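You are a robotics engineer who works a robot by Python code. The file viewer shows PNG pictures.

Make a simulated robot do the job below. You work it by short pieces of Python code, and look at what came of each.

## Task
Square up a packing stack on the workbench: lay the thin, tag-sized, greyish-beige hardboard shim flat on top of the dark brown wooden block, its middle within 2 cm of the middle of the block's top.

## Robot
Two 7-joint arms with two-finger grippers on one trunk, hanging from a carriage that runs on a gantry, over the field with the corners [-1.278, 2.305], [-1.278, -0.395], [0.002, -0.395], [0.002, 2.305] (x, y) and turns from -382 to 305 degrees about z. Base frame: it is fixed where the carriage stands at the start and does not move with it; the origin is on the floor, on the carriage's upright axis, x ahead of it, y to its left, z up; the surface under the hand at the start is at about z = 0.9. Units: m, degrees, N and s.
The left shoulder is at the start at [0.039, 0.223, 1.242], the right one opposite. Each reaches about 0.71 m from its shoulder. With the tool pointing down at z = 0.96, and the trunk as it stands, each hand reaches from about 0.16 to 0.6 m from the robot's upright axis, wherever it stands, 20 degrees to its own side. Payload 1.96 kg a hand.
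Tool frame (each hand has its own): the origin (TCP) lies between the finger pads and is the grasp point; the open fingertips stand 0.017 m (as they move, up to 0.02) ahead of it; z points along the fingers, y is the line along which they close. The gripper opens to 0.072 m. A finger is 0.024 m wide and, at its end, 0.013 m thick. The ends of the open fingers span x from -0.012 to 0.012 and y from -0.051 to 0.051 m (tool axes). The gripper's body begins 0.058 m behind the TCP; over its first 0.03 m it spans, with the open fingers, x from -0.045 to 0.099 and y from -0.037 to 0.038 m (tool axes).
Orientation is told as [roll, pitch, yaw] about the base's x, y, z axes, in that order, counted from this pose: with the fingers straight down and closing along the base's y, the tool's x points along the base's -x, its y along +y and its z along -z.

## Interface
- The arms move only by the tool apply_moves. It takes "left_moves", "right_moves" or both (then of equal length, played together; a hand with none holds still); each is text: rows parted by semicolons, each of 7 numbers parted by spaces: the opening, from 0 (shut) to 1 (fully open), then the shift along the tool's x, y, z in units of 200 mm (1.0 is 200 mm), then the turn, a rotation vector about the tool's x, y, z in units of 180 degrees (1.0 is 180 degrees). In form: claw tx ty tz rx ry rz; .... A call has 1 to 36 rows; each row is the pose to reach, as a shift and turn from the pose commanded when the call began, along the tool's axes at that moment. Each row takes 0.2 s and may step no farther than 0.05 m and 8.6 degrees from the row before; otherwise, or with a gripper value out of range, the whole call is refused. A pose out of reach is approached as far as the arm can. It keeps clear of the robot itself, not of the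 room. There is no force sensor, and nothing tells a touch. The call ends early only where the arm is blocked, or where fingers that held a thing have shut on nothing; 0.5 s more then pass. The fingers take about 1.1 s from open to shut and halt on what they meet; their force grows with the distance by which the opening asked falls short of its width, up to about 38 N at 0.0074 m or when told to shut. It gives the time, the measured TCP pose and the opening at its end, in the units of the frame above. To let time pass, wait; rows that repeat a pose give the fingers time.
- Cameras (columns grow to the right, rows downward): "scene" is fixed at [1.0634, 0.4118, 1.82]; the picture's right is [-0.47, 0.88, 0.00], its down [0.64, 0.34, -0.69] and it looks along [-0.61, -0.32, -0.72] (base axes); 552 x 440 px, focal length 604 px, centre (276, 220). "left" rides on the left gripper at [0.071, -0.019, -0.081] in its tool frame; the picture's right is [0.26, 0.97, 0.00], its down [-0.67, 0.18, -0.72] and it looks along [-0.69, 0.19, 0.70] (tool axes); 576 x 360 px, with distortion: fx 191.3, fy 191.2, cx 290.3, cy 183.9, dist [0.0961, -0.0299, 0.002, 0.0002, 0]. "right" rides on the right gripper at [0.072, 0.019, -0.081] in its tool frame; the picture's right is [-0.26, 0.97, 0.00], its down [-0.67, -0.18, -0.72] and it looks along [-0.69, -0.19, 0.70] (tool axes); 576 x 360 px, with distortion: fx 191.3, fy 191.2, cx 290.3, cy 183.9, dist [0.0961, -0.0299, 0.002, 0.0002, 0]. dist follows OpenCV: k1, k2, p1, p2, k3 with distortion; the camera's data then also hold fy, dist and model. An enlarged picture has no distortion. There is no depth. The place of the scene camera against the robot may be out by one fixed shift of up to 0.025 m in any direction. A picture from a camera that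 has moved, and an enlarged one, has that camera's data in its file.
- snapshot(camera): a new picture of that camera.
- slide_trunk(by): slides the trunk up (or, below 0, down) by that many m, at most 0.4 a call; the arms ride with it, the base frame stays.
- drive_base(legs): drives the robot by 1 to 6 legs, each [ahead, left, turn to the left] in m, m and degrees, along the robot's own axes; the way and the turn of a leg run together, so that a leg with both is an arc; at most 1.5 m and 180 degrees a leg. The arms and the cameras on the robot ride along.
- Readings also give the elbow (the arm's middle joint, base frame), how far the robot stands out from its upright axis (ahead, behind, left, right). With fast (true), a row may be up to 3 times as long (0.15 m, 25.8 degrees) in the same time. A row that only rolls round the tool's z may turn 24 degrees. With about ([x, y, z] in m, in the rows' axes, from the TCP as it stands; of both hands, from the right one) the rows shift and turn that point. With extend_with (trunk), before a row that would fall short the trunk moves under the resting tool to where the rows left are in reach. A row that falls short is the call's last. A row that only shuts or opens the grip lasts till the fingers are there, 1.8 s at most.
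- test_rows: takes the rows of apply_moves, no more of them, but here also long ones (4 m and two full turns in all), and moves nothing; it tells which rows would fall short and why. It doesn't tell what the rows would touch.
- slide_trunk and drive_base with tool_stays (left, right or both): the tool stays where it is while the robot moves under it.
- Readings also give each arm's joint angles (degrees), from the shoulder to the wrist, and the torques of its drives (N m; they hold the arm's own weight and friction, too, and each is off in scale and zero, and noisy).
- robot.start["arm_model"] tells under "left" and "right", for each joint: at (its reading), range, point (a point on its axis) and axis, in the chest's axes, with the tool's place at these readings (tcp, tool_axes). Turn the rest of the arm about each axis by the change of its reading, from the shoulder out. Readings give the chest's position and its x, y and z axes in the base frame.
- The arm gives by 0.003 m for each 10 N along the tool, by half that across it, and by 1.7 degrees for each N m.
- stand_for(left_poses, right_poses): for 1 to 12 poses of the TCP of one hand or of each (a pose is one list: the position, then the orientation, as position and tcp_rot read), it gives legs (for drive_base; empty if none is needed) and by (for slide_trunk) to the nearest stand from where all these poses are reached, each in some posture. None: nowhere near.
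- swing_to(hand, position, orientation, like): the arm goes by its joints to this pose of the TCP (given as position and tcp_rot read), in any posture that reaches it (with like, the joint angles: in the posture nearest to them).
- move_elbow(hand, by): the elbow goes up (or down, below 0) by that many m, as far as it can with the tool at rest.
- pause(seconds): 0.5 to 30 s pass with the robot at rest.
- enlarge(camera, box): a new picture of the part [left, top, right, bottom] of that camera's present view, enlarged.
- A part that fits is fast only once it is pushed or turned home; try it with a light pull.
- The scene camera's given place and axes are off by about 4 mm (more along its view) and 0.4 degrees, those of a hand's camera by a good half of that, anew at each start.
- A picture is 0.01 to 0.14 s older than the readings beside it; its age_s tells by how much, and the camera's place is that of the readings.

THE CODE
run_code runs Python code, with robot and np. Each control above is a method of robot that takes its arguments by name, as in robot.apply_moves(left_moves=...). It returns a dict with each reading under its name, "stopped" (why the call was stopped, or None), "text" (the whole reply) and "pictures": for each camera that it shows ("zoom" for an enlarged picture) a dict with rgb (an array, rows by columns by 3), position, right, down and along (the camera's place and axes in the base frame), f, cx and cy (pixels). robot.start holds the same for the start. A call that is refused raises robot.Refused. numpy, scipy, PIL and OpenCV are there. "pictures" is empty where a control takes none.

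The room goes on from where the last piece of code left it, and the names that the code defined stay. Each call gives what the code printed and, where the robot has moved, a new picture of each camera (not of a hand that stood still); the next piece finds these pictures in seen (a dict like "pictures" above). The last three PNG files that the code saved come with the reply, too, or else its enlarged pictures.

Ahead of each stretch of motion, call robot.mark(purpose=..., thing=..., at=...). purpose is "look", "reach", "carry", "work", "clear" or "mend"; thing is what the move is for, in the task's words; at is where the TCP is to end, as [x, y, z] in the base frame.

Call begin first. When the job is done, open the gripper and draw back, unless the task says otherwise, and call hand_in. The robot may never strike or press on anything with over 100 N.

Request:
begin()

```text
The code runs in /workdir/runs/start0.
time: 0.0
left_position: [0.3726, 0.2034, 1.1372]
left_tcp_rot: [0.0, 0.1, 0.0]
left_opening: 0.0722
left_joint angles: [159.8, -0.1, 4.1, 113.0, 1.8, -46.8, 2.5]
left_joint torques: [14.58, -0.11, -0.24, -5.45, 0.1, -0.09, -0.01]
left_elbow: [0.1581, 0.2205, 1.4782]
right_position: [0.3531, -0.1012, 1.1391]
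right_tcp_rot: [0.0, 0.0, -0.1]
right_opening: 0.072
right_joint angles: [151.6, 7.5, 39.0, 110.8, 33.4, -45.2, 8.2]
right_joint torques: [7.61, 3.22, 1.76, -3.77, -0.04, -0.03, 0.01]
right_elbow: [0.1814, -0.2391, 1.4605]
trunk travel left (down, up): [-0.565, 0.275]
robot x, y, heading: [-0.0034, -0.0035, 0.1]
stands out: [0.419, 0.094, 0.274, 0.304]
chest position: [-0.0012, -0.0016, 1.2423]
chest axes: [[1.0, 0.0, 0.0], [0.0, 1.0, 0.0], [0.0, 0.0, 1.0]]
at 0 s; pictures: scene, right, left
```

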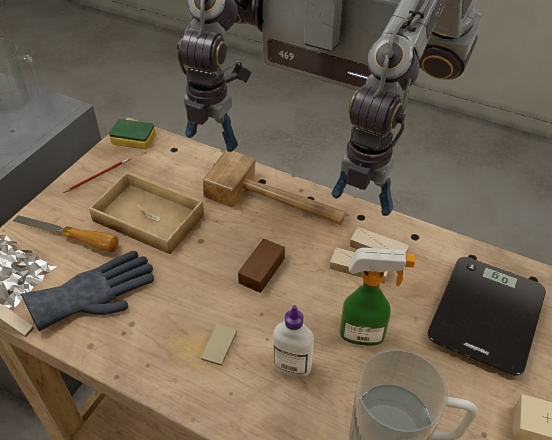

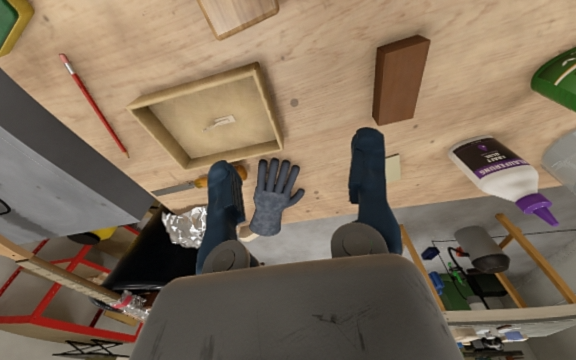

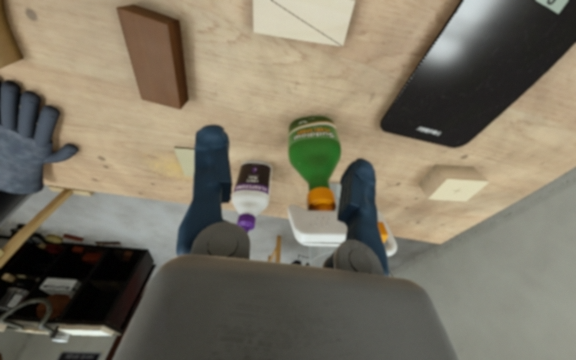

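```python
print(robot.start.keys())
for k,v in robot.start['pictures'].items():
    print(k,{a:(b if a!='rgb' else b.shape) for a,b in v.items()})
print(robot.start['arm_model'])
z1=robot.enlarge(camera='scene',box=[170,300,270,380])
z2=robot.enlarge(camera='scene',box=[215,225,315,305])
z3=robot.enlarge(camera='scene',box=[0,200,300,440])
print(z1['text'])
print({a:(b if a!='rgb' else b.shape) for a,b in z1['pictures']['zoom'].items()})
```

```text
dict_keys(['stopped', 'text', 'time', 'left_position', 'left_tcp_rot', 'left_opening', 'left_joint angles', 'left_joint torques', 'left_elbow', 'right_position', 'right_tcp_rot', 'right_opening', 'right_joint angles', 'right_joint torques', 'right_elbow', 'trunk travel left (down, up)', 'robot x, y, heading', 'stands out', 'chest position', 'chest axes', 'pictures', 'arm_model'])
scene {'position': array([1.0634, 0.4118, 1.82  ]), 'right': array([-0.4665,  0.8845,  0.    ]), 'down': array([ 0.6375,  0.3362, -0.6933]), 'along': array([-0.6132, -0.3234, -0.7207]), 'f': 604.4, 'cx': 276.0, 'cy': 220.0, 'age_s': 0.047, 'rgb': (440, 552, 3)}
right {'position': array([ 0.2824, -0.0825,  1.2199]), 'right': array([2.619e-01, 9.651e-01, 4.000e-04]), 'down': array([ 0.6729, -0.183 ,  0.7167]), 'along': array([ 0.6918, -0.1874, -0.6974]), 'f': 191.3, 'cx': 290.3, 'cy': 183.9, 'fy': 191.2, 'dist': array([ 0.0961, -0.0299,  0.002 ,  0.0002,  0.    ]), 'model': 'radial', 'age_s': 0.04, 'rgb': (360, 576, 3)}
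left {'position': array([0.302 , 0.1843, 1.2187]), 'right': array([-0.2623,  0.965 ,  0.0013]), 'down': array([0.6742, 0.1822, 0.7157]), 'along': array([ 0.6904,  0.1886, -0.6984]), 'f': 191.3, 'cx': 290.3, 'cy': 183.9, 'fy': 191.2, 'dist': array([ 0.0961, -0.0299,  0.002 ,  0.0002,  0.    ]), 'model': 'radial', 'age_s': 0.024, 'rgb': (360, 576, 3)}
{'left': {'at': [159.79, -0.15, 4.05, 113.02, 1.84, -46.79, 2.52], 'range': [[-66.0, 170.0], [-23.0, 147.0], [-147.0, 147.0], [2.0, 144.0], [-84.0, 84.0], [-115.0, 115.0], [-172.0, 172.0]], 'point': [[0.04, 0.1579, 0.0], [0.04, 0.2227, 0.0], [0.067, 0.2225, 0.0734], [0.156, 0.2201, 0.235], [0.3232, 0.2062, 0.1156], [0.3737, 0.2039, 0.0681], [0.3737, 0.2039, 0.0131]], 'axis': [[0.0, -1.0, 0.0], [-0.9384, 0.0, 0.3455], [-0.3455, 0.0025, -0.9384], [0.0672, 0.9975, -0.022], [0.6841, -0.03, 0.7288], [-0.0438, -0.999, 0.0], [0.0001, 0.0, 1.0]], 'slides': [False, False, False, False, False, False, False], 'tcp': [0.3737, 0.2039, -0.1049], 'tool_axes': [[-1.0, 0.0, 0.0001], [0.0, 1.0, 0.0], [-0.0001, 0.0, -1.0]]}, 'right': {'at': [151.61, 7.45, 38.99, 110.81, 33.4, -45.16, 8.15], 'range': [[-66.0, 170.0], [-23.0, 147.0], [-147.0, 147.0], [2.0, 144.0], [-84.0, 84.0], [-115.0, 115.0], [-172.0, 172.0]], 'point': [[0.04, -0.1579, 0.0], [0.04, -0.2227, 0.0], [0.0769, -0.2328, 0.0682], [0.1829, -0.2392, 0.2191], [0.3059, -0.108, 0.1187], [0.3547, -0.101, 0.0698], [0.3547, -0.101, 0.0148]], 'axis': [[0.0, -1.0, 0.0], [0.8797, 0.0, -0.4755], [0.4715, -0.1297, 0.8723], [-0.5055, 0.7707, 0.3879], [-0.6975, -0.1003, -0.7095], [0.1424, -0.9898, 0.0], [0.0007, 0.0001, -1.0]], 'slides': [False, False, False, False, False, False, False], 'tcp': [0.3548, -0.101, -0.1032], 'tool_axes': [[-1.0, -0.0006, -0.0007], [-0.0006, 1.0, 0.0001], [0.0007, 0.0001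, -1.0]]}}
5.50 times; it has an f, cx and cy of its own
{'position': array([1.0634, 0.4118, 1.82  ]), 'right': array([-0.4665,  0.8845,  0.    ]), 'down': array([ 0.6375,  0.3362, -0.6933]), 'along': array([-0.6132, -0.3234, -0.7207]), 'f': 3324.4, 'cx': 584.0, 'cy': -440.0, 'age_s': 0.047, 'rgb': (440, 552, 3)}
at 0 s; pictures: 002_zoom.png, 003_zoom.png, 004_zoom.png
```

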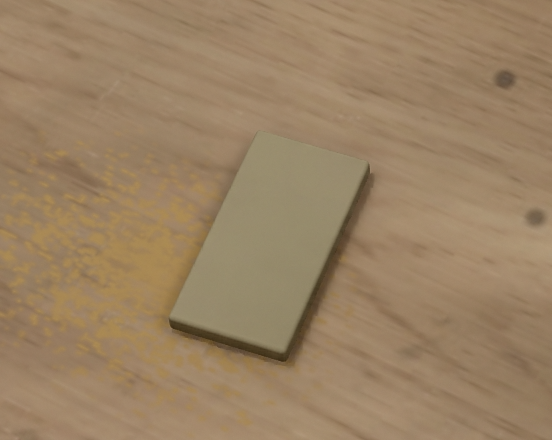

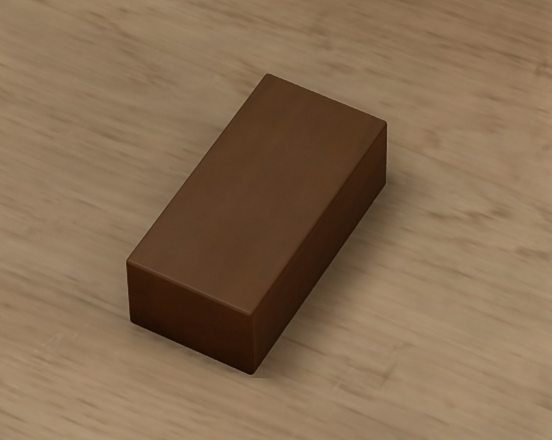

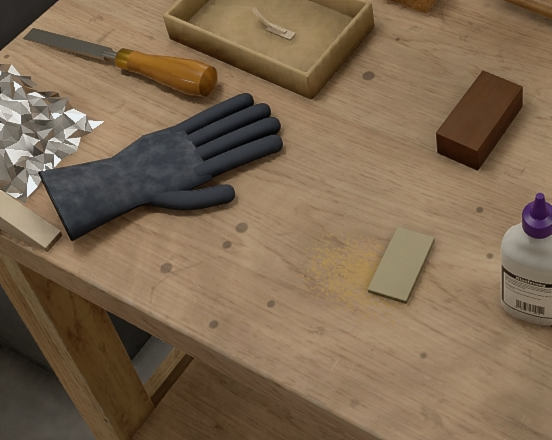

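```python
z4=robot.enlarge(camera='scene',box=[0,280,100,360])
z5=robot.enlarge(camera='scene',box=[100,175,200,255])
z6=robot.enlarge(camera='scene',box=[320,210,430,298])
```

```text
at 0 s; pictures: 005_zoom.png, 006_zoom.png, 007_zoom.png
```

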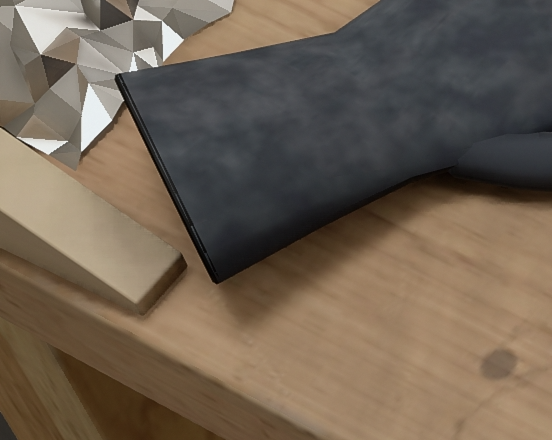

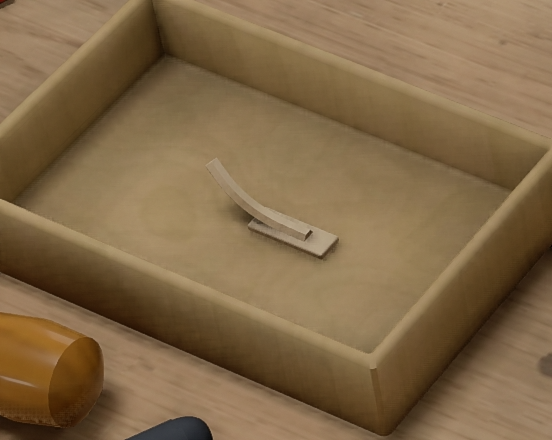

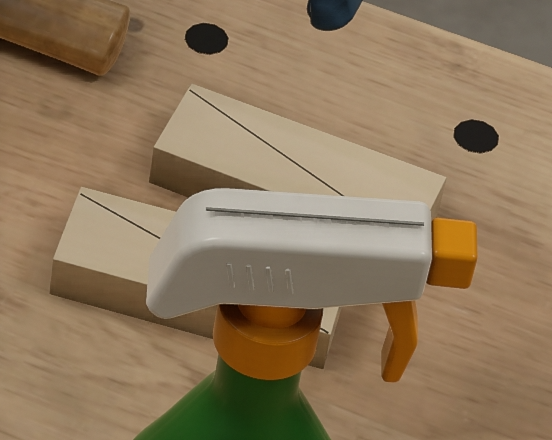

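```python
import cv2
from PIL import Image
def ray(p,u,v):
    if 'dist' in p and p.get('dist') is not None:
        K=np.array([[p['f'],0,p['cx']],[0,p['fy'],p['cy']],[0,0,1]])
        x,y=cv2.undistortPoints(np.array([[[u,v]]],float),K,np.array(p['dist'],float))[0,0]
    else:
        x=(u-p['cx'])/p['f'];y=(v-p['cy'])/p['f']
    d=np.array(p['along'])+x*np.array(p['right'])+y*np.array(p['down'])
    return np.array(p['position'],float),d/np.linalg.norm(d)
def onz(p,u,v,z):
    o,d=ray(p,u,v);return o+d*(z-o[2])/d[2]
def tri(rs):
    A=np.zeros((3,3));b=np.zeros(3)
    for o,d in rs:
        M=np.eye(3)-np.outer(d,d);A+=M;b+=M@o
    X=np.linalg.solve(A,b)
    return X,[round(float(np.linalg.norm(np.cross(X-o,d))),4) for o,d in rs]
def proj(p,X):
    d=np.array(X)-p['position'];c=np.array([d@p['right'],d@p['down'],d@p['along']])
    if 'dist' in p and p.get('dist') is not None:
        K=np.array([[p['f'],0,p['cx']],[0,p['fy'],p['cy']],[0,0,1]])
        return cv2.projectPoints(c[None,None],np.zeros(3),np.zeros(3),K,np.array(p['dist'],float))[0][0,0]
    return np.array([p['cx']+p['f']*c[0]/c[2],p['cy']+p['f']*c[1]/c[2]])
np.set_printoptions(precision=4,suppress=True)
Z1=z1['pictures']['zoom'];Z2=z2['pictures']['zoom']
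for uv in [(259,130),(370,162),(286,353),(168,319)]: print('shim',onz(Z1,*uv,0.904))
for uv in [(268,73),(387,122),(251,314),(126,261)]: print('blocktop',onz(Z2,*uv,0.93))
for uv in [(386,183),(253,376),(131,322)]: print('blockbot',onz(Z2,*uv,0.90))
r1=robot.enlarge(camera='right',box=[330,25,490,135])['pictures']['zoom']
l1=robot.enlarge(camera='left',box=[70,0,250,115])['pictures']['zoom']
r2=robot.enlarge(camera='right',box=[345,135,445,200])['pictures']['zoom']
```

```text
shim [0.5634 0.0275 0.904 ]
shim [0.5571 0.066  0.904 ]
shim [0.6299 0.0784 0.904 ]
shim [0.6369 0.0394 0.904 ]
blocktop [0.3622 0.014  0.93  ]
blocktop [0.3631 0.0628 0.93  ]
blocktop [0.4613 0.0616 0.93  ]
blocktop [0.4612 0.0126 0.93  ]
blockbot [0.3658 0.0641 0.9   ]
blockbot [0.4643 0.0634 0.9   ]
blockbot [0.4637 0.0145 0.9   ]
at 0 s; pictures: 008_zoom.png, 009_zoom.png, 010_zoom.png
```

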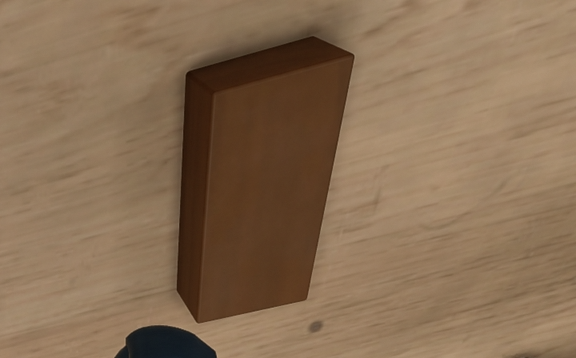

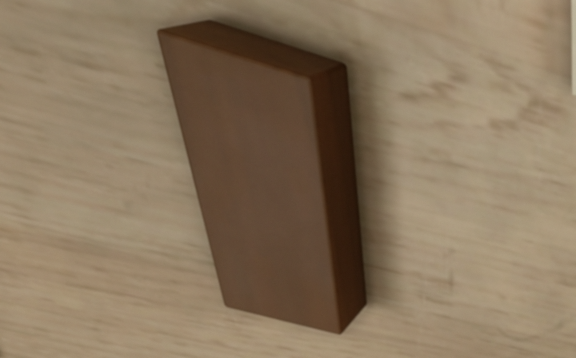

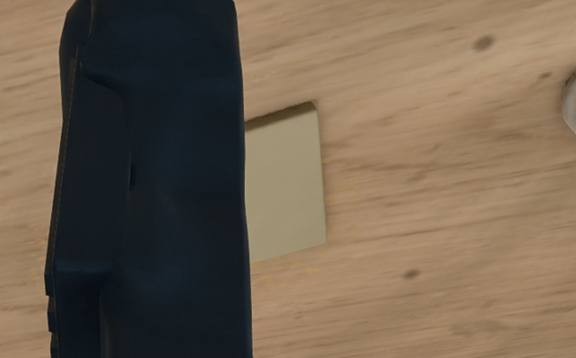

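```python
pts={'A':((213,93),(158,31),(268,73)),'B':((354,55),(311,78),(387,122)),'C':((307,299),(341,334),(251,314)),'D':((198,322),(225,305),(126,261)),
'Ab':((187,73),(211,20),None),'Bb':((314,36),(346,64),(386,183))}
for k,(r,l,s) in pts.items():
    X,e=tri([ray(r1,*r),ray(l1,*l)])
    print(k,X,e, None if s is None else (onz(Z2,*s,X[2])-X))
l2=robot.enlarge(camera='left',box=[140,125,240,190])['pictures']['zoom']
z7=robot.enlarge(camera='scene',box=[240,290,350,378])['pictures']['zoom']
r3=robot.enlarge(camera='right',box=[430,125,576,235])['pictures']['zoom']
```

```text
A [0.375  0.0134 0.9324] [0.0008, 0.0008] [-0.0109  0.0017  0.    ]
B [0.3755 0.0626 0.9323] [0.0012, 0.0012] [-0.0106  0.0011  0.    ]
C [0.4748 0.0616 0.9324] [0.0009, 0.0009] [-0.0119  0.0009  0.    ]
D [0.4737 0.0124 0.9327] [0.0008, 0.0008] [-0.0107  0.0015  0.    ]
Ab [0.3751 0.0138 0.8984] [0.0013, 0.0013] None
Bb [0.3754 0.0626 0.8987] [0.0012, 0.0012] [-0.0106  0.001   0.    ]
at 0 s; pictures: 011_zoom.png, 012_zoom.png, 013_zoom.png
```

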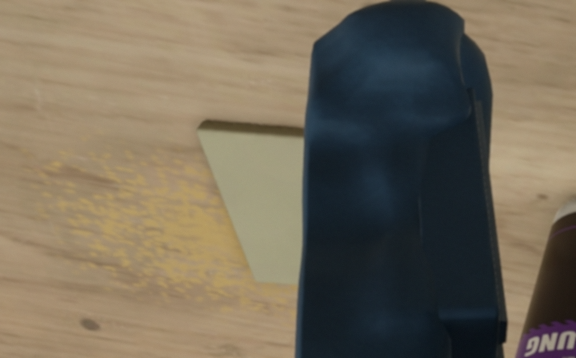

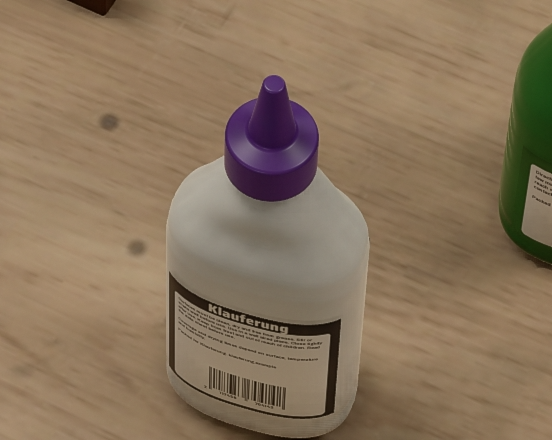

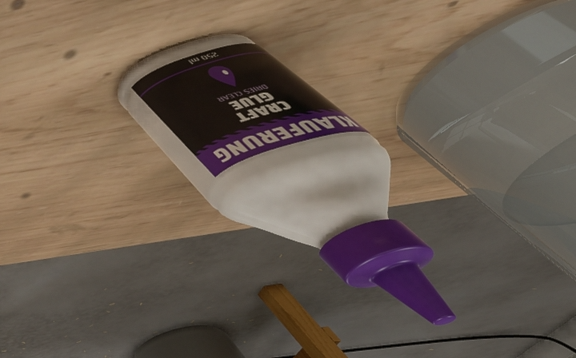

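```python
off=np.array([0.011,-0.0013,0])
def sc(p):
    q=dict(p);q['position']=np.array(p['position'])+off;return q
S0=sc(robot.start['pictures']['scene']);L0=robot.start['pictures']['left'];R0=robot.start['pictures']['right']
print('shim near -y',tri([ray(l2,197,129),ray(sc(Z1),258,130)]))
print('shim far -y',tri([ray(l2,255,282),ray(sc(Z1),168,319)]))
print('shim near +y',tri([ray(r2,318,109),ray(sc(Z1),371,162)]))
print('shim far +y',tri([ray(r2,326,243),ray(sc(Z1),286,353)]))
print('glue tip',tri([ray(r3,443,320),ray(sc(z7),274,81)]))
print('glue base',onz(r3,120,97,0.9),onz(r3,250,42,0.9))
l3=robot.enlarge(camera='left',box=[230,110,450,260])['pictures']['zoom']
z8=robot.enlarge(camera='scene',box=[300,230,460,358])['pictures']['zoom']
for kw in [dict(right_poses=[[0.607,0.051,0.918,0,0,9.4],[0.607,0.051,0.99,0,0,9.4],[0.425,0.038,0.95,0,0,0],[0.425,0.038,1.05,0,0,0]]),dict(left_poses=[[0.607,0.051,0.918,0,0,9.4],[0.607,0.051,0.99,0,0,9.4],[0.425,0.038,0.95,0,0,0],[0.425,0.038,1.05,0,0,0]])]:
    print(robot.stand_for(**kw)['text'])
```

```text
shim near -y (array([0.5751, 0.0268, 0.9047]), [0.0005, 0.0005])
shim far -y (array([0.6486, 0.039 , 0.9053]), [0.0003, 0.0003])
shim near +y (array([0.5692, 0.065 , 0.9057]), [0.0008, 0.0008])
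shim far +y (array([0.6425, 0.0767, 0.9062]), [0.0013, 0.0013])
glue tip (array([0.5862, 0.1843, 1.074 ]), [0.0004, 0.0004])
glue base [0.601  0.1568 0.9   ] [0.577  0.2172 0.9   ]
legs: [[0.0, 0.0, 60.0]]
by: -0.1
legs: [[0.0, 0.0, -60.0]]
by: 0.0
at 0 s; pictures: scene, 014_zoom.png, 015_zoom.png
```

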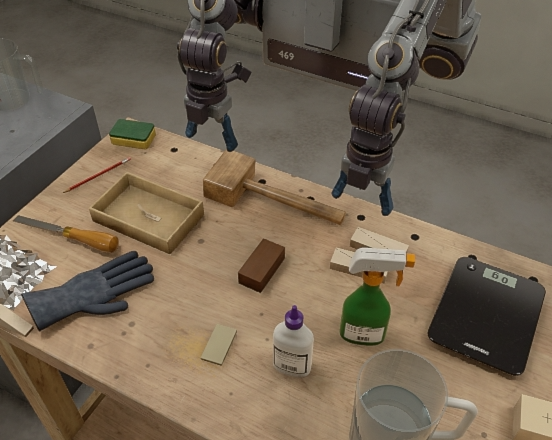

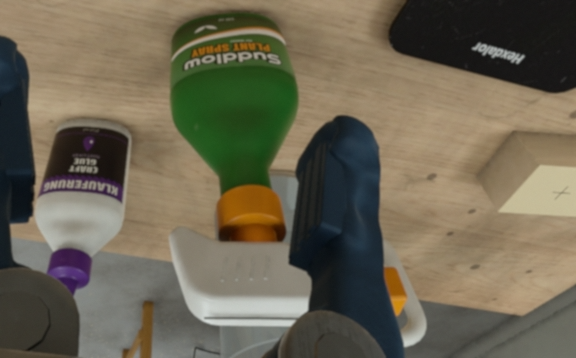

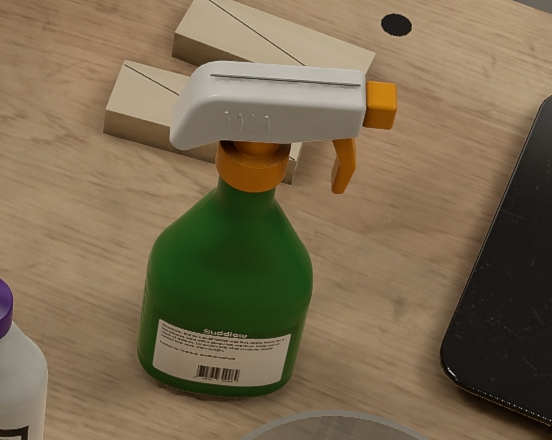

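```python
print('nozzle',tri([ray(l3,402,292),ray(sc(z8),396,105)]))
print('rear',tri([ray(l3,175,234),ray(sc(z8),174,138)]))
print('collar',tri([ray(l3,251,210),ray(sc(z8),253,160)]))
from scipy.spatial.transform import Rotation as Rot
from scipy.optimize import least_squares
AM=robot.start['arm_model']
R_0=np.diag([-1.,1,-1])
def Rof(rpy): return Rot.from_euler('xyz',rpy,degrees=True).as_matrix()@R_0
def fk(h,q):
    m=AM[h];R=np.eye(3);t=np.zeros(3);P=[]
    for i in range(7):
        p=np.array(m['point'][i]);a=np.array(m['axis'][i]);P.append(R@p+t)
        Ri=Rot.from_rotvec(a/np.linalg.norm(a)*np.radians(q[i]-m['at'][i])).as_matrix()
        t=t+R@(p-Ri@p);R=R@Ri
    return R@np.array(m['tcp'])+t,R@np.array(m['tool_axes']).T,P
def ik(h,pos,rpy,base=(0,0),head=0,cz=1.2423,q0=None):
    Rz=Rot.from_euler('z',head,degrees=True).as_matrix();c=np.array([base[0],base[1],cz])
    p=Rz.T@(np.array(pos)-c);R=Rz.T@Rof(rpy)
    m=AM[h];q0=np.array(m['at'] if q0 is None else q0);rg=np.array(m['range'])
    def f(q):
        t,Rq,_=fk(h,q);return np.r_[(t-p)*10,Rot.from_matrix(Rq@R.T).as_rotvec(),(q-q0)*1e-4]
    s=least_squares(f,q0,bounds=(rg[:,0]+2,rg[:,1]-2))
    t,Rq,P=fk(h,s.x)
    return s.x.round(0),round(float(np.linalg.norm(t-p)),4),(Rz@P[3]+c).round(3)
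for h,sg in (('right',1),('left',-1)):
  for head,by in [(25,0),(30,0),(35,0),(40,0),(45,0),(50,0),(60,0)]:
    print(h,head,by,ik(h,[0.609,0.052,0.92],[0,0,9.3],(0,by),sg*head),ik(h,[0.425,0.038,0.953],[0,0,0],(0,by),sg*head))
```

```text
nozzle (array([0.4487, 0.3226, 1.1139]), [0.0025, 0.0025])
rear (array([0.4834, 0.2327, 1.0756]), [0.0008, 0.0008])
collar (array([0.4686, 0.2682, 1.064 ]), [0.0017, 0.0017])
right 25 0 (array([ 80.,  -1.,  -0.,  12.,   0., -64.,  17.]), 0.0048, array([ 0.356, -0.073,  1.17 ])) (array([118.,   7.,  29.,  98.,  31., -21.,  21.]), 0.0, array([ 0.357, -0.101,  1.344]))
right 30 0 (array([ 83.,   4.,   3.,  19.,   5., -64.,  12.]), 0.0, array([ 0.375, -0.059,  1.185])) (array([120.,  13.,  26., 104.,  31., -18.,  23.]), 0.0, array([ 0.372, -0.097,  1.351]))
right 35 0 (array([ 94.,  11.,  10.,  40.,  18., -52.,   1.]), 0.0, array([ 0.398, -0.049,  1.233])) (array([123.,  19.,  23., 109.,  31., -14.,  24.]), 0.0, array([ 0.387, -0.093,  1.356]))
right 40 0 (array([ 99.,  20.,  12.,  52.,  22., -45.,  -2.]), 0.0, array([ 0.417, -0.048,  1.256])) (array([126.,  25.,  19., 115.,  31., -11.,  25.]), 0.0, array([ 0.4  , -0.088,  1.361]))
right 45 0 (array([104.,  28.,  12.,  61.,  23., -40.,  -4.]), 0.0, array([ 0.432, -0.046,  1.273])) (array([129.,  31.,  14., 119.,  31.,  -8.,  25.]), 0.0, array([ 0.413, -0.082,  1.365]))
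right 50 0 (array([109.,  35.,   9.,  68.,  24., -35.,  -5.]), 0.0, array([ 0.446, -0.044,  1.286])) (array([133.,  36.,   8., 124.,  31.,  -5.,  25.]), 0.0, array([ 0.424, -0.077,  1.368]))
right 60 0 (array([120.,  50.,  -0.,  79.,  26., -29.,  -8.]), 0.0, array([ 0.465, -0.039,  1.302])) (array([145.,  44., -10., 132.,  28.,   0.,  23.]), 0.0, array([ 0.437, -0.059,  1.377]))
left 25 0 (array([ 95.,  10.,   3.,  42.,   6., -53.,  19.]), 0.0, array([0.383, 0.116, 1.235])) (array([127.,   3.,   5., 111.,   6., -17.,  24.]), 0.0, array([0.337, 0.099, 1.379]))
left 30 0 (array([101.,  16.,   2.,  54.,   7., -46.,  18.]), 0.0, array([0.4  , 0.111, 1.261])) (array([129.,   7.,   1., 116.,   5., -13.,  24.]), 0.0, array([0.35 , 0.092, 1.385]))
left 35 0 (array([105.,  23.,  -1.,  63.,   7., -41.,  18.]), 0.0, array([0.414, 0.105, 1.279])) (array([131.,  12.,  -4., 120.,   5., -10.,  23.]), 0.0, array([0.364, 0.084, 1.39 ]))
left 40 0 (array([110.,  29.,  -4.,  70.,   7., -37.,  17.]), 0.0, array([0.427, 0.099, 1.293])) (array([133.,  16.,  -9., 125.,   5.,  -7.,  22.]), 0.0, array([0.376, 0.076, 1.394]))
left 45 0 (array([114.,  35.,  -9.,  76.,   6., -34.,  15.]), 0.0, array([0.438, 0.093, 1.304])) (array([136.,  21., -15., 129.,   4.,  -4.,  20.]), 0.0, array([0.388, 0.067, 1.397]))
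left 50 0 (array([119.,  41., -14.,  81.,   6., -31.,  13.]), 0.0, array([0.448, 0.087, 1.312])) (array([139.,  25., -21., 132.,   3.,  -1.,  17.]), 0.0, array([0.4  , 0.059, 1.399]))
left 60 0 (array([132.,  52., -29.,  87.,   6., -27.,   9.]), 0.0, array([0.462, 0.073, 1.324])) (array([145.,  34., -39., 138.,  -0.,   4.,  10.]), 0.0, array([0.418, 0.039, 1.401]))
at 0 s; pictures: none, as the robot has not moved
```

```python
def rows_from(p0,rpy0,poses):
    R0_=Rof(rpy0);out=[]
    for c,p,rpy in poses:
        t=R0_.T@(np.array(p)-np.array(p0))/0.2
        r=Rot.from_matrix(R0_.T@Rof(rpy)).as_rotvec(degrees=True)/180
        out.append(' '.join(f'{x:.5f}' for x in [c,*t,*r]))
    return '; '.join(out)
st=robot.start
for th in (30,35,40,45):
    Rz=Rot.from_euler('z',th,degrees=True).as_matrix()
    P=[(1,Rz@[0.609,0.052,0.98],[0,0,9.3+th]),(1,Rz@[0.609,0.052,0.918],[0,0,9.3+th]),(1,Rz@[0.6,0.052,0.99],[0,0,9.3+th]),(1,Rz@[0.425,0.038,0.99],[0,0,th]),(1,Rz@[0.425,0.038,0.95],[0,0,th]),(1,Rz@[0.425,0.038,1.08],[0,0,th])]
    print(th,robot.test_rows(left_moves=rows_from(st['left_position'],st['left_tcp_rot'],P))['text'])
    print(robot.stand_for(left_poses=[[*map(float,p),*r] for _,p,r in P])['text'])
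```

```text
30 every row is in reach
legs: [[0.0, 0.0, -15.0]]
by: -0.1
35 every row is in reach
legs: [[0.0, 0.0, -15.0]]
by: -0.1
40 every row is in reach
legs: [[0.0, 0.075, 0.0]]
by: -0.1
45 every row is in reach
legs: [[0.0, 0.075, 0.0]]
by: 0.0
at 0 s; pictures: scene
```

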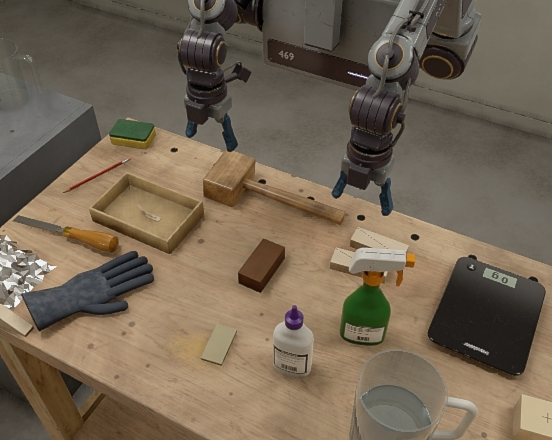

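```python
robot.mark(purpose='reach',thing='hardboard shim',at=[0.609,0.052,0.92])
st=robot.drive_base(legs=[[0,0,-35]])
print(st['text'])
```

```text
time: 2.1
left_position: [0.4222, -0.0484, 1.1377]
left_tcp_rot: [0.1, 0.0, -35.2]
left_opening: 0.0722
left_joint angles: [159.8, -0.2, 4.1, 113.0, 1.8, -46.8, 2.5]
left_joint torques: [14.92, 0.2, -0.39, -5.3, 0.02, -0.03, -0.03]
left_elbow: [0.256, 0.0896, 1.4783]
right_position: [0.2318, -0.2872, 1.1393]
right_tcp_rot: [0.0, 0.0, -34.9]
right_opening: 0.072
right_joint angles: [151.6, 7.5, 39.0, 110.8, 33.4, -45.2, 8.2]
right_joint torques: [7.47, 2.29, 1.53, -3.8, 0.02, -0.06, 0.0]
right_elbow: [0.01, -0.3006, 1.4626]
trunk travel left (down, up): [-0.565, 0.275]
robot x, y, heading: [-0.0031, 0.002, -35.4]
stands out: [0.419, 0.094, 0.274, 0.304]
chest position: [-0.0011, -0.0015, 1.2423]
chest axes: [[0.8186, -0.5743, 0.0], [0.5743, 0.8186, 0.0001], [-0.0001, -0.0001, 1.0]]
at 2 s; pictures: scene, right, left
```

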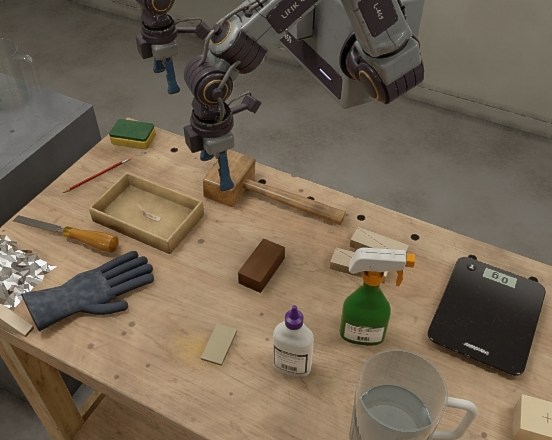

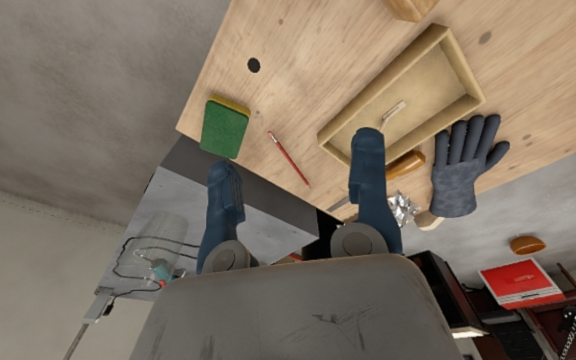

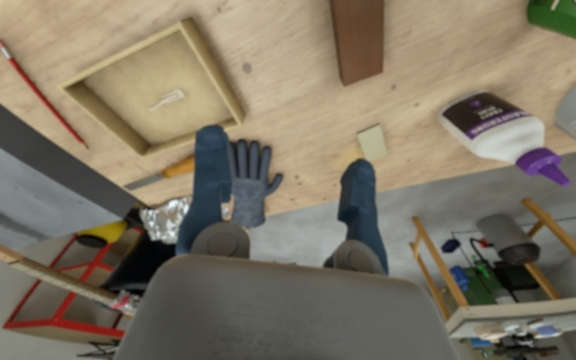

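```python
l4=robot.enlarge(camera='left',box=[320,110,420,175])['pictures']['zoom']
def ss(t): return t*t*(3-2*t)
p0=np.array(st['left_position']);r0=np.array(st['left_tcp_rot'])
p1=np.array([0.609,0.052,0.965]);rr=np.array([0,0,9.3])
pc=np.array([0.59,0.042,1.07])
N=11;P=[]
for i in range(1,N+1):
    s=ss(i/N)
    P.append((1-0.17*s,(1-s)**2*p0+2*s*(1-s)*pc+s*s*p1,r0+(rr-r0)*s))
rows=rows_from(p0,r0,P)
t=robot.test_rows(left_moves=rows)['text'];print(t)
if 'every row' in t:
    robot.mark(purpose='reach',thing='hardboard shim',at=[0.609,0.052,0.92])
    st=robot.apply_moves(left_moves=rows);print(st['text'])
```

```text
every row is in reach
time: 4.8
left_position: [0.6092, 0.0541, 0.9638]
left_tcp_rot: [0.1, 0.2, 9.5]
left_opening: 0.0599
left_joint angles: [113.7, 22.2, -4.0, 67.8, 7.0, -44.2, 17.6]
left_joint torques: [20.53, -2.07, -0.21, -5.39, 0.06, -0.01, 0.02]
left_elbow: [0.4073, 0.1069, 1.3131]
right_position: [0.2317, -0.2874, 1.1392]
right_tcp_rot: [0.0, 0.0, -34.9]
right_opening: 0.072
right_joint angles: [151.6, 7.4, 39.0, 110.8, 33.4, -45.2, 8.2]
right_joint torques: [7.54, 3.19, 1.7, -3.74, -0.03, 0.03, 0.02]
right_elbow: [0.01, -0.3006, 1.4626]
left joints allow a turn about the tool's z of: [260.0, -220.0]
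trunk travel left (down, up): [-0.565, 0.275]
robot x, y, heading: [-0.0032, 0.002, -35.4]
stands out: [0.516, 0.094, 0.441, 0.304]
chest position: [-0.0012, -0.0016, 1.2424]
chest axes: [[0.8185, -0.5745, 0.0], [0.5745, 0.8185, 0.0], [0.0, 0.0, 1.0]]
at 5 s; pictures: scene, left, 030_zoom.png
```

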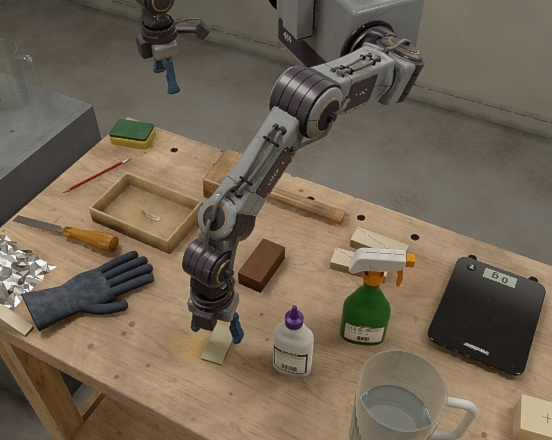

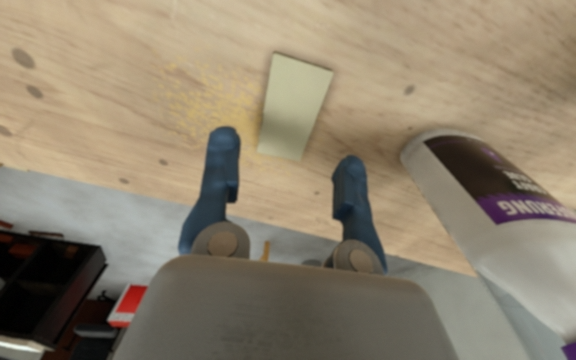

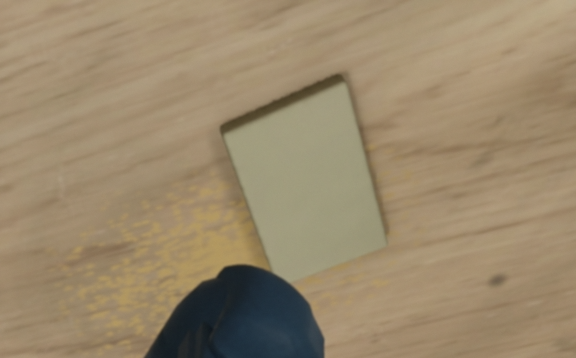

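```python
l5=robot.enlarge(camera='left',box=[190,35,410,175])['pictures']['zoom']
z9=robot.enlarge(camera='scene',box=[170,295,270,375])['pictures']['zoom']
L1=seen['left']
Image.fromarray(l5['rgb']).resize((l5['rgb'].shape[1]*2,l5['rgb'].shape[0]*2),Image.BICUBIC).save('l5.png')
Image.fromarray(z9['rgb']).resize((1104,880),Image.BICUBIC).save('z9.png')
print(l5['rgb'].shape)
```

```text
(358, 576, 3)
at 5 s; pictures: l5.png, z9.png
```

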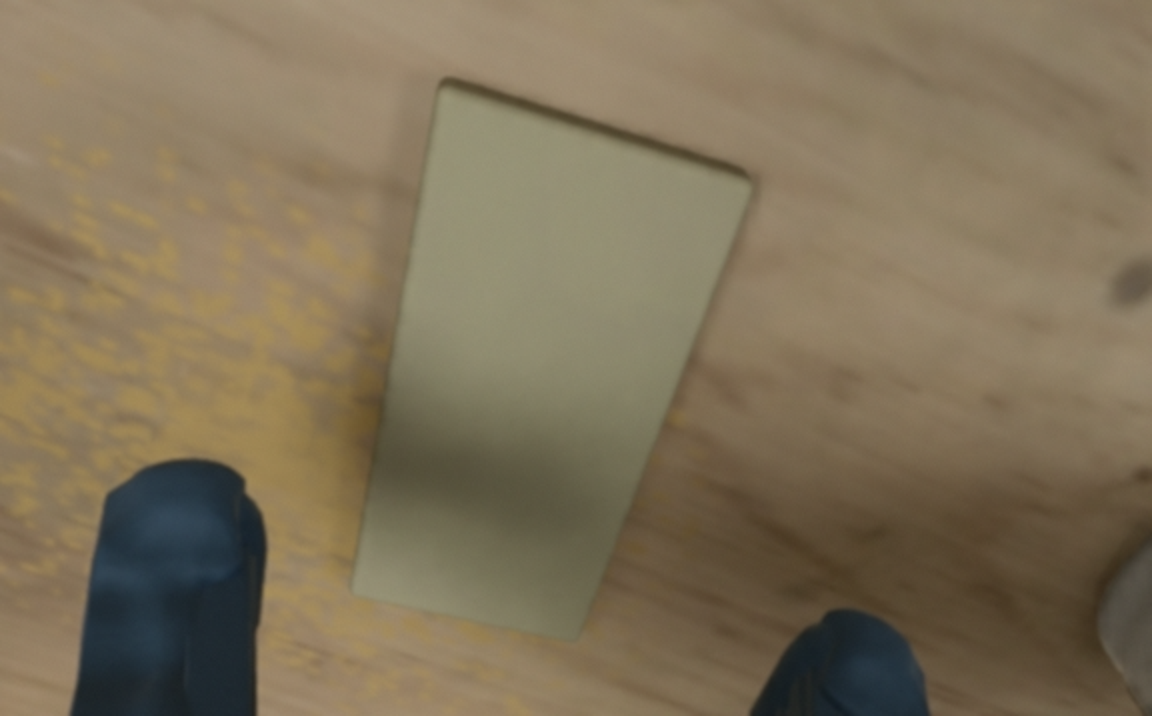

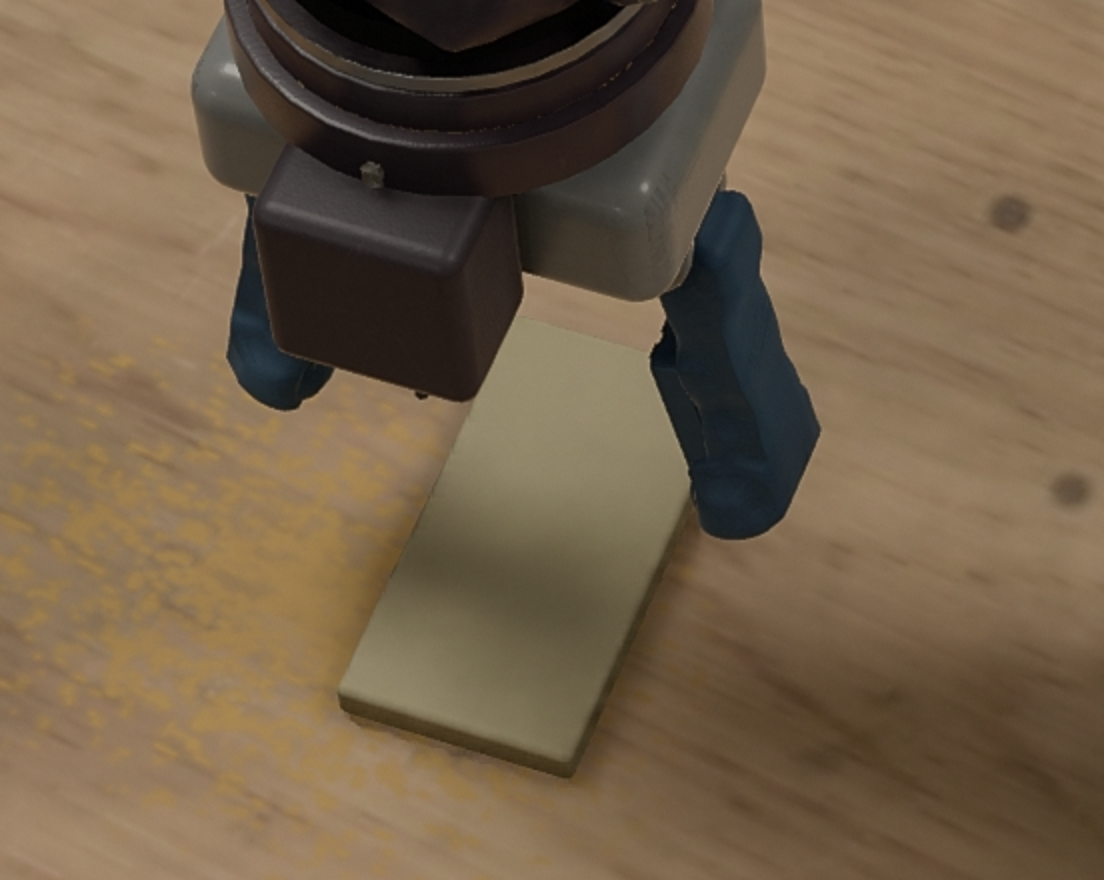

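```python
c5={'n-':(438,83),'n+':(754,182),'f+':(577,641),'f-':(351,594)}
c4={'n-':(222,133),'n+':(345,79),'f+':(388,245)}
c2={'n-':(197,129),'f-':(255,282)}
cs={'n-':(258,130),'n+':(371,162),'f+':(286,353),'f-':(168,319)}
for k in c5:
    a=ray(l5,(c5[k][0]-.5)/2,(c5[k][1]-.5)/2);rs=[a]
    if k in c4: rs.append(ray(l4,*c4[k]))
    if k in c2: rs.append(ray(l2,*c2[k]))
    print(k,'hand only',tri(rs),'w scene',tri([a,ray(sc(Z1),*cs[k])]))
for z in (0.902,0.904,0.906,0.908):
    Q=np.array([onz(l5,(c5[k][0]-.5)/2,(c5[k][1]-.5)/2,z) for k in c5]);Qs=np.array([onz(sc(Z1),*cs[k],z) for k in c5])
    for q in (Q,Qs):
        d=q[2]+q[3]-q[0]-q[1]
        print(z,q.mean(0),[round(float(np.linalg.norm(q[i]-q[(i+1)%4])),4) for i in range(4)],np.degrees(np.arctan2(d[1],d[0])))
X=onz(sc(Z1),227,336,0.905)
for t in (0,0.004,0.005,0.006): print(t,proj(sc(Z1),X-[0,0,t]))
print(Z1['rgb'][328:352,227])
# bench knot
print('knot',tri([ray(l5,567,141.5),ray(sc(Z1),504,79)]),tri([ray(l5,567,141.5),ray(r2,484,43)]))
Rt=Rof(st['left_tcp_rot']);pt=np.array(st['left_position'])
for y in (-0.037,0.037): print(proj(sc(z9),pt+Rt@[0,y,0.018])*2,proj(l5,pt+Rt@[0,y,0.018])*2)
```

```text
n- hand only (array([0.5738, 0.0266, 0.9043]), [0.0009, 0.0006, 0.0014]) w scene (array([0.5737, 0.0256, 0.9027]), [0.0003, 0.0003])
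n+ hand only (array([0.5667, 0.0657, 0.9037]), [0.0001, 0.0001]) w scene (array([0.5672, 0.0652, 0.9034]), [0.0006, 0.0006])
f+ hand only (array([0.6411, 0.0781, 0.9039]), [0.0002, 0.0002]) w scene (array([0.6409, 0.0775, 0.9043]), [0.0003, 0.0003])
f- hand only (array([0.6479, 0.0391, 0.9048]), [0.0008, 0.0008]) w scene (array([0.6478, 0.0385, 0.904 ]), [0.0003, 0.0003])
0.902 [0.608  0.0524 0.902 ] [0.0407, 0.0763, 0.0403, 0.0766] 9.66850675788032
0.902 [0.6068 0.0508 0.902 ] [0.0397, 0.0741, 0.0397, 0.0745] 9.441991951261523
0.904 [0.6071 0.052  0.904 ] [0.0402, 0.0753, 0.0397, 0.0755] 9.668506757880328
0.904 [0.6078 0.0515 0.904 ] [0.0396, 0.074, 0.0396, 0.0744] 9.441991951261501
0.906 [0.6062 0.0516 0.906 ] [0.0396, 0.0742, 0.0391, 0.0745] 9.668506757880307
0.906 [0.6089 0.0523 0.906 ] [0.0395, 0.0738, 0.0395, 0.0742] 9.441991951261478
0.908 [0.6053 0.0512 0.908 ] [0.039, 0.0731, 0.0386, 0.0734] 9.668506757880312
0.908 [0.6099 0.0531 0.908 ] [0.0395, 0.0736, 0.0394, 0.074] 9.441991951261484
0 [227.0339 336.141 ]
0.004 [228.0237 342.8563]
0.005 [228.2703 344.5293]
0.006 [228.5165 346.2   ]
[[149 137 106]
 [149 137 106]
 [152 139 108]
 [152 139 108]
 [147 135 104]
 [142 129  99]
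 [137 124  95]
 [129 116  86]
 [114 101  72]
 [ 90  76  48]
 [ 77  61  35]
 [ 77  61  35]
 [ 75  59  34]
 [ 73  59  34]
 [ 69  54  29]
 [ 68  52  27]
 [ 67  49  23]
 [ 96  77  50]
 [101  81  55]
 [ 98  78  54]
 [ 98  78  55]
 [100  79  56]
 [117  96  71]
 [122  99  73]]
knot (array([0.5476, 0.098 , 0.941 ]), [0.0062, 0.0062]) (array([0.5558, 0.1179, 0.9042]), [0.0004, 0.0004])
[314.7522 335.7079] [214.0931 535.9241]
[758.051  462.4536] [813.0458 666.4658]
at 5 s; pictures: none, as the robot has not moved
```

```python
p0=np.array(st['left_position']);r0=np.array(st['left_tcp_rot'])
p1=np.array([0.6073,0.052,0.9192]);rr=np.array([0,0,9.6])
N=5;P=[]
for i in range(1,N+1):
    s=ss(i/N);sx=min(1,2*s)
    p=p0+(p1-p0)*np.array([sx,sx,s])
    P.append((0.83-0.08*s,p,r0+(rr-r0)*sx))
robot.mark(purpose='reach',thing='hardboard shim',at=p1.tolist())
st=robot.apply_moves(left_moves=rows_from(p0,r0,P));print(st['text'])
l6=robot.enlarge(camera='left',box=[180,70,400,210])['pictures']['zoom']
z10=robot.enlarge(camera='scene',box=[170,300,270,380])['pictures']['zoom']
```

```text
time: 6.1
left_position: [0.609, 0.0517, 0.9183]
left_tcp_rot: [0.0, -0.3, 9.6]
left_opening: 0.0529
left_joint angles: [105.7, 22.4, -1.6, 63.5, 5.8, -40.6, 18.7]
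left_joint torques: [21.43, -1.56, -0.14, -4.37, 0.18, -0.08, 0.05]
left_elbow: [0.411, 0.1028, 1.2794]
right_position: [0.2317, -0.2874, 1.1393]
right_tcp_rot: [0.0, 0.0, -34.9]
right_opening: 0.072
right_joint angles: [151.6, 7.4, 39.0, 110.8, 33.4, -45.2, 8.2]
right_joint torques: [7.37, 2.99, 1.51, -3.52, -0.04, 0.05, 0.1]
right_elbow: [0.01, -0.3006, 1.4626]
left joints allow a turn about the tool's z of: [290.0, -240.0]
trunk travel left (down, up): [-0.565, 0.275]
robot x, y, heading: [-0.0032, 0.002, -35.4]
stands out: [0.515, 0.094, 0.437, 0.304]
chest position: [-0.0011, -0.0016, 1.2424]
chest axes: [[0.8185, -0.5745, 0.0], [0.5745, 0.8185, 0.0], [0.0, 0.0, 1.0]]
at 6 s; pictures: scene, left, 037_zoom.png, 038_zoom.png
```

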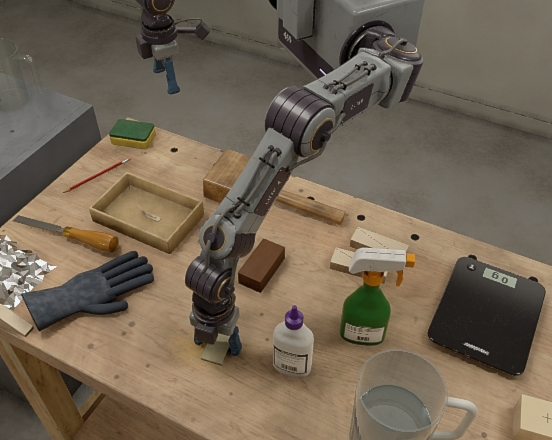

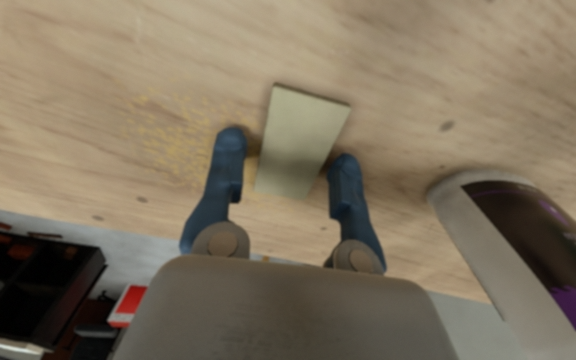

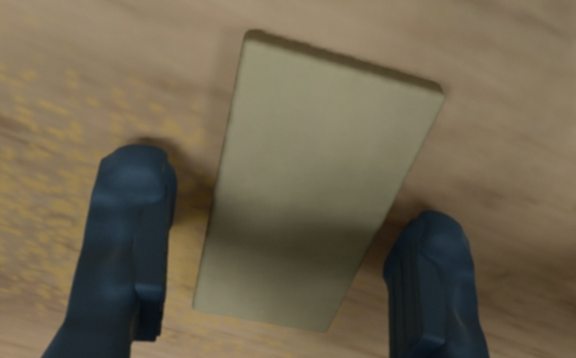

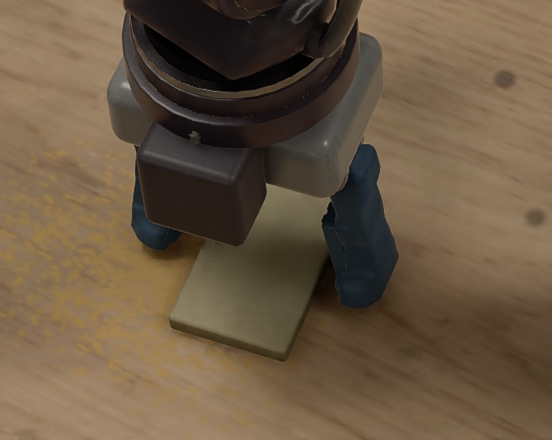

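```python
robot.mark(purpose='reach',thing='hardboard shim',at=list(st['left_position']))
st=robot.apply_moves(left_moves='0.44 0 0 0 0 0 0');print(st['text'])
l7=robot.enlarge(camera='left',box=[180,70,400,210])['pictures']['zoom']
z11=robot.enlarge(camera='scene',box=[170,300,270,380])['pictures']['zoom']
```

```text
time: 7.1
left_position: [0.6078, 0.0511, 0.9262]
left_tcp_rot: [-0.5, -0.4, 9.4]
left_opening: 0.0335
left_joint angles: [106.8, 22.6, -1.7, 64.3, 5.7, -40.6, 18.5]
left_joint torques: [13.5, -1.55, 0.26, -2.38, -0.18, 0.54, 0.01]
left_elbow: [0.4103, 0.1071, 1.2854]
right_position: [0.2323, -0.2868, 1.139]
right_tcp_rot: [0.0, -0.1, -34.9]
right_opening: 0.072
right_joint angles: [151.5, 7.5, 39.0, 110.8, 33.4, -45.1, 8.2]
right_joint torques: [7.3, 2.78, 1.47, -3.89, -0.02, -0.01, -0.01]
right_elbow: [0.01, -0.3006, 1.4626]
left joints allow a turn about the tool's z of: [290.0, -240.0]
trunk travel left (down, up): [-0.565, 0.275]
robot x, y, heading: [-0.0032, 0.002, -35.4]
stands out: [0.515, 0.094, 0.439, 0.303]
chest position: [-0.0003, 0.0004, 1.243]
chest axes: [[0.8186, -0.5744, 0.0002], [0.5744, 0.8186, 0.0007], [-0.0006, -0.0005, 1.0]]
at 7 s; pictures: scene, left, 041_zoom.png, 042_zoom.png
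```

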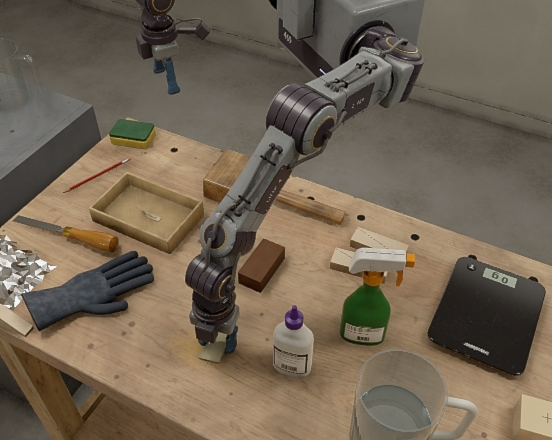

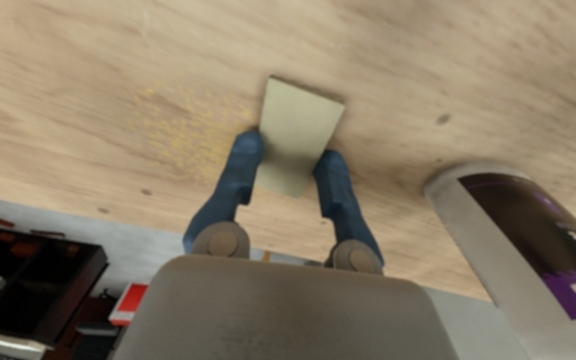

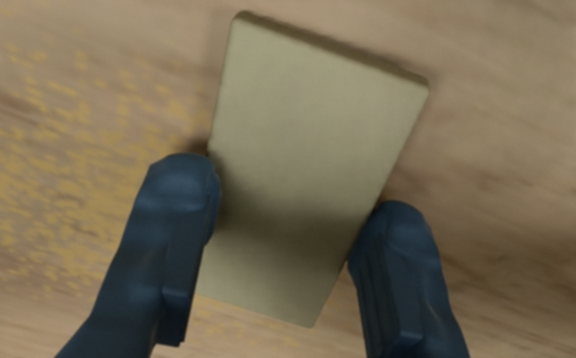

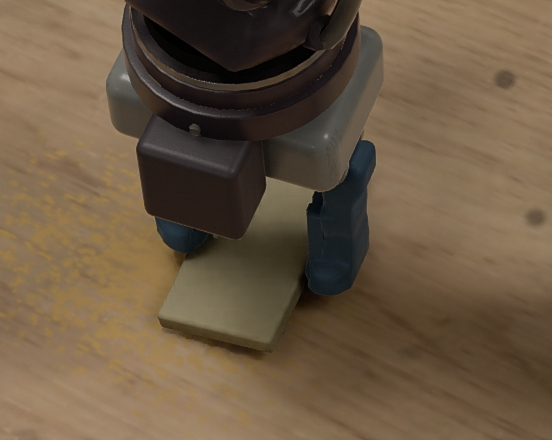

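```python
l8=robot.enlarge(camera='left',box=[225,115,355,200])['pictures']['zoom']
z12=robot.enlarge(camera='scene',box=[185,322,250,374])['pictures']['zoom']
r4=robot.enlarge(camera='right',box=[490,70,576,150])['pictures']['zoom']
def big(p,n,g=0.7):
    a=(255*(p['rgb']/255.)**g).astype('uint8');Image.fromarray(a).resize((a.shape[1]*2,a.shape[0]*2),Image.BICUBIC).save(n)
big(l8,'a.png');big(z12,'b.png');big(l7,'c.png')
print(proj(robot.snapshot(camera='right')['pictures']['right'],[0.607,0.052,0.904]))
```

```text
[609.1734  66.3063]
at 7 s; pictures: a.png, b.png, c.png
```

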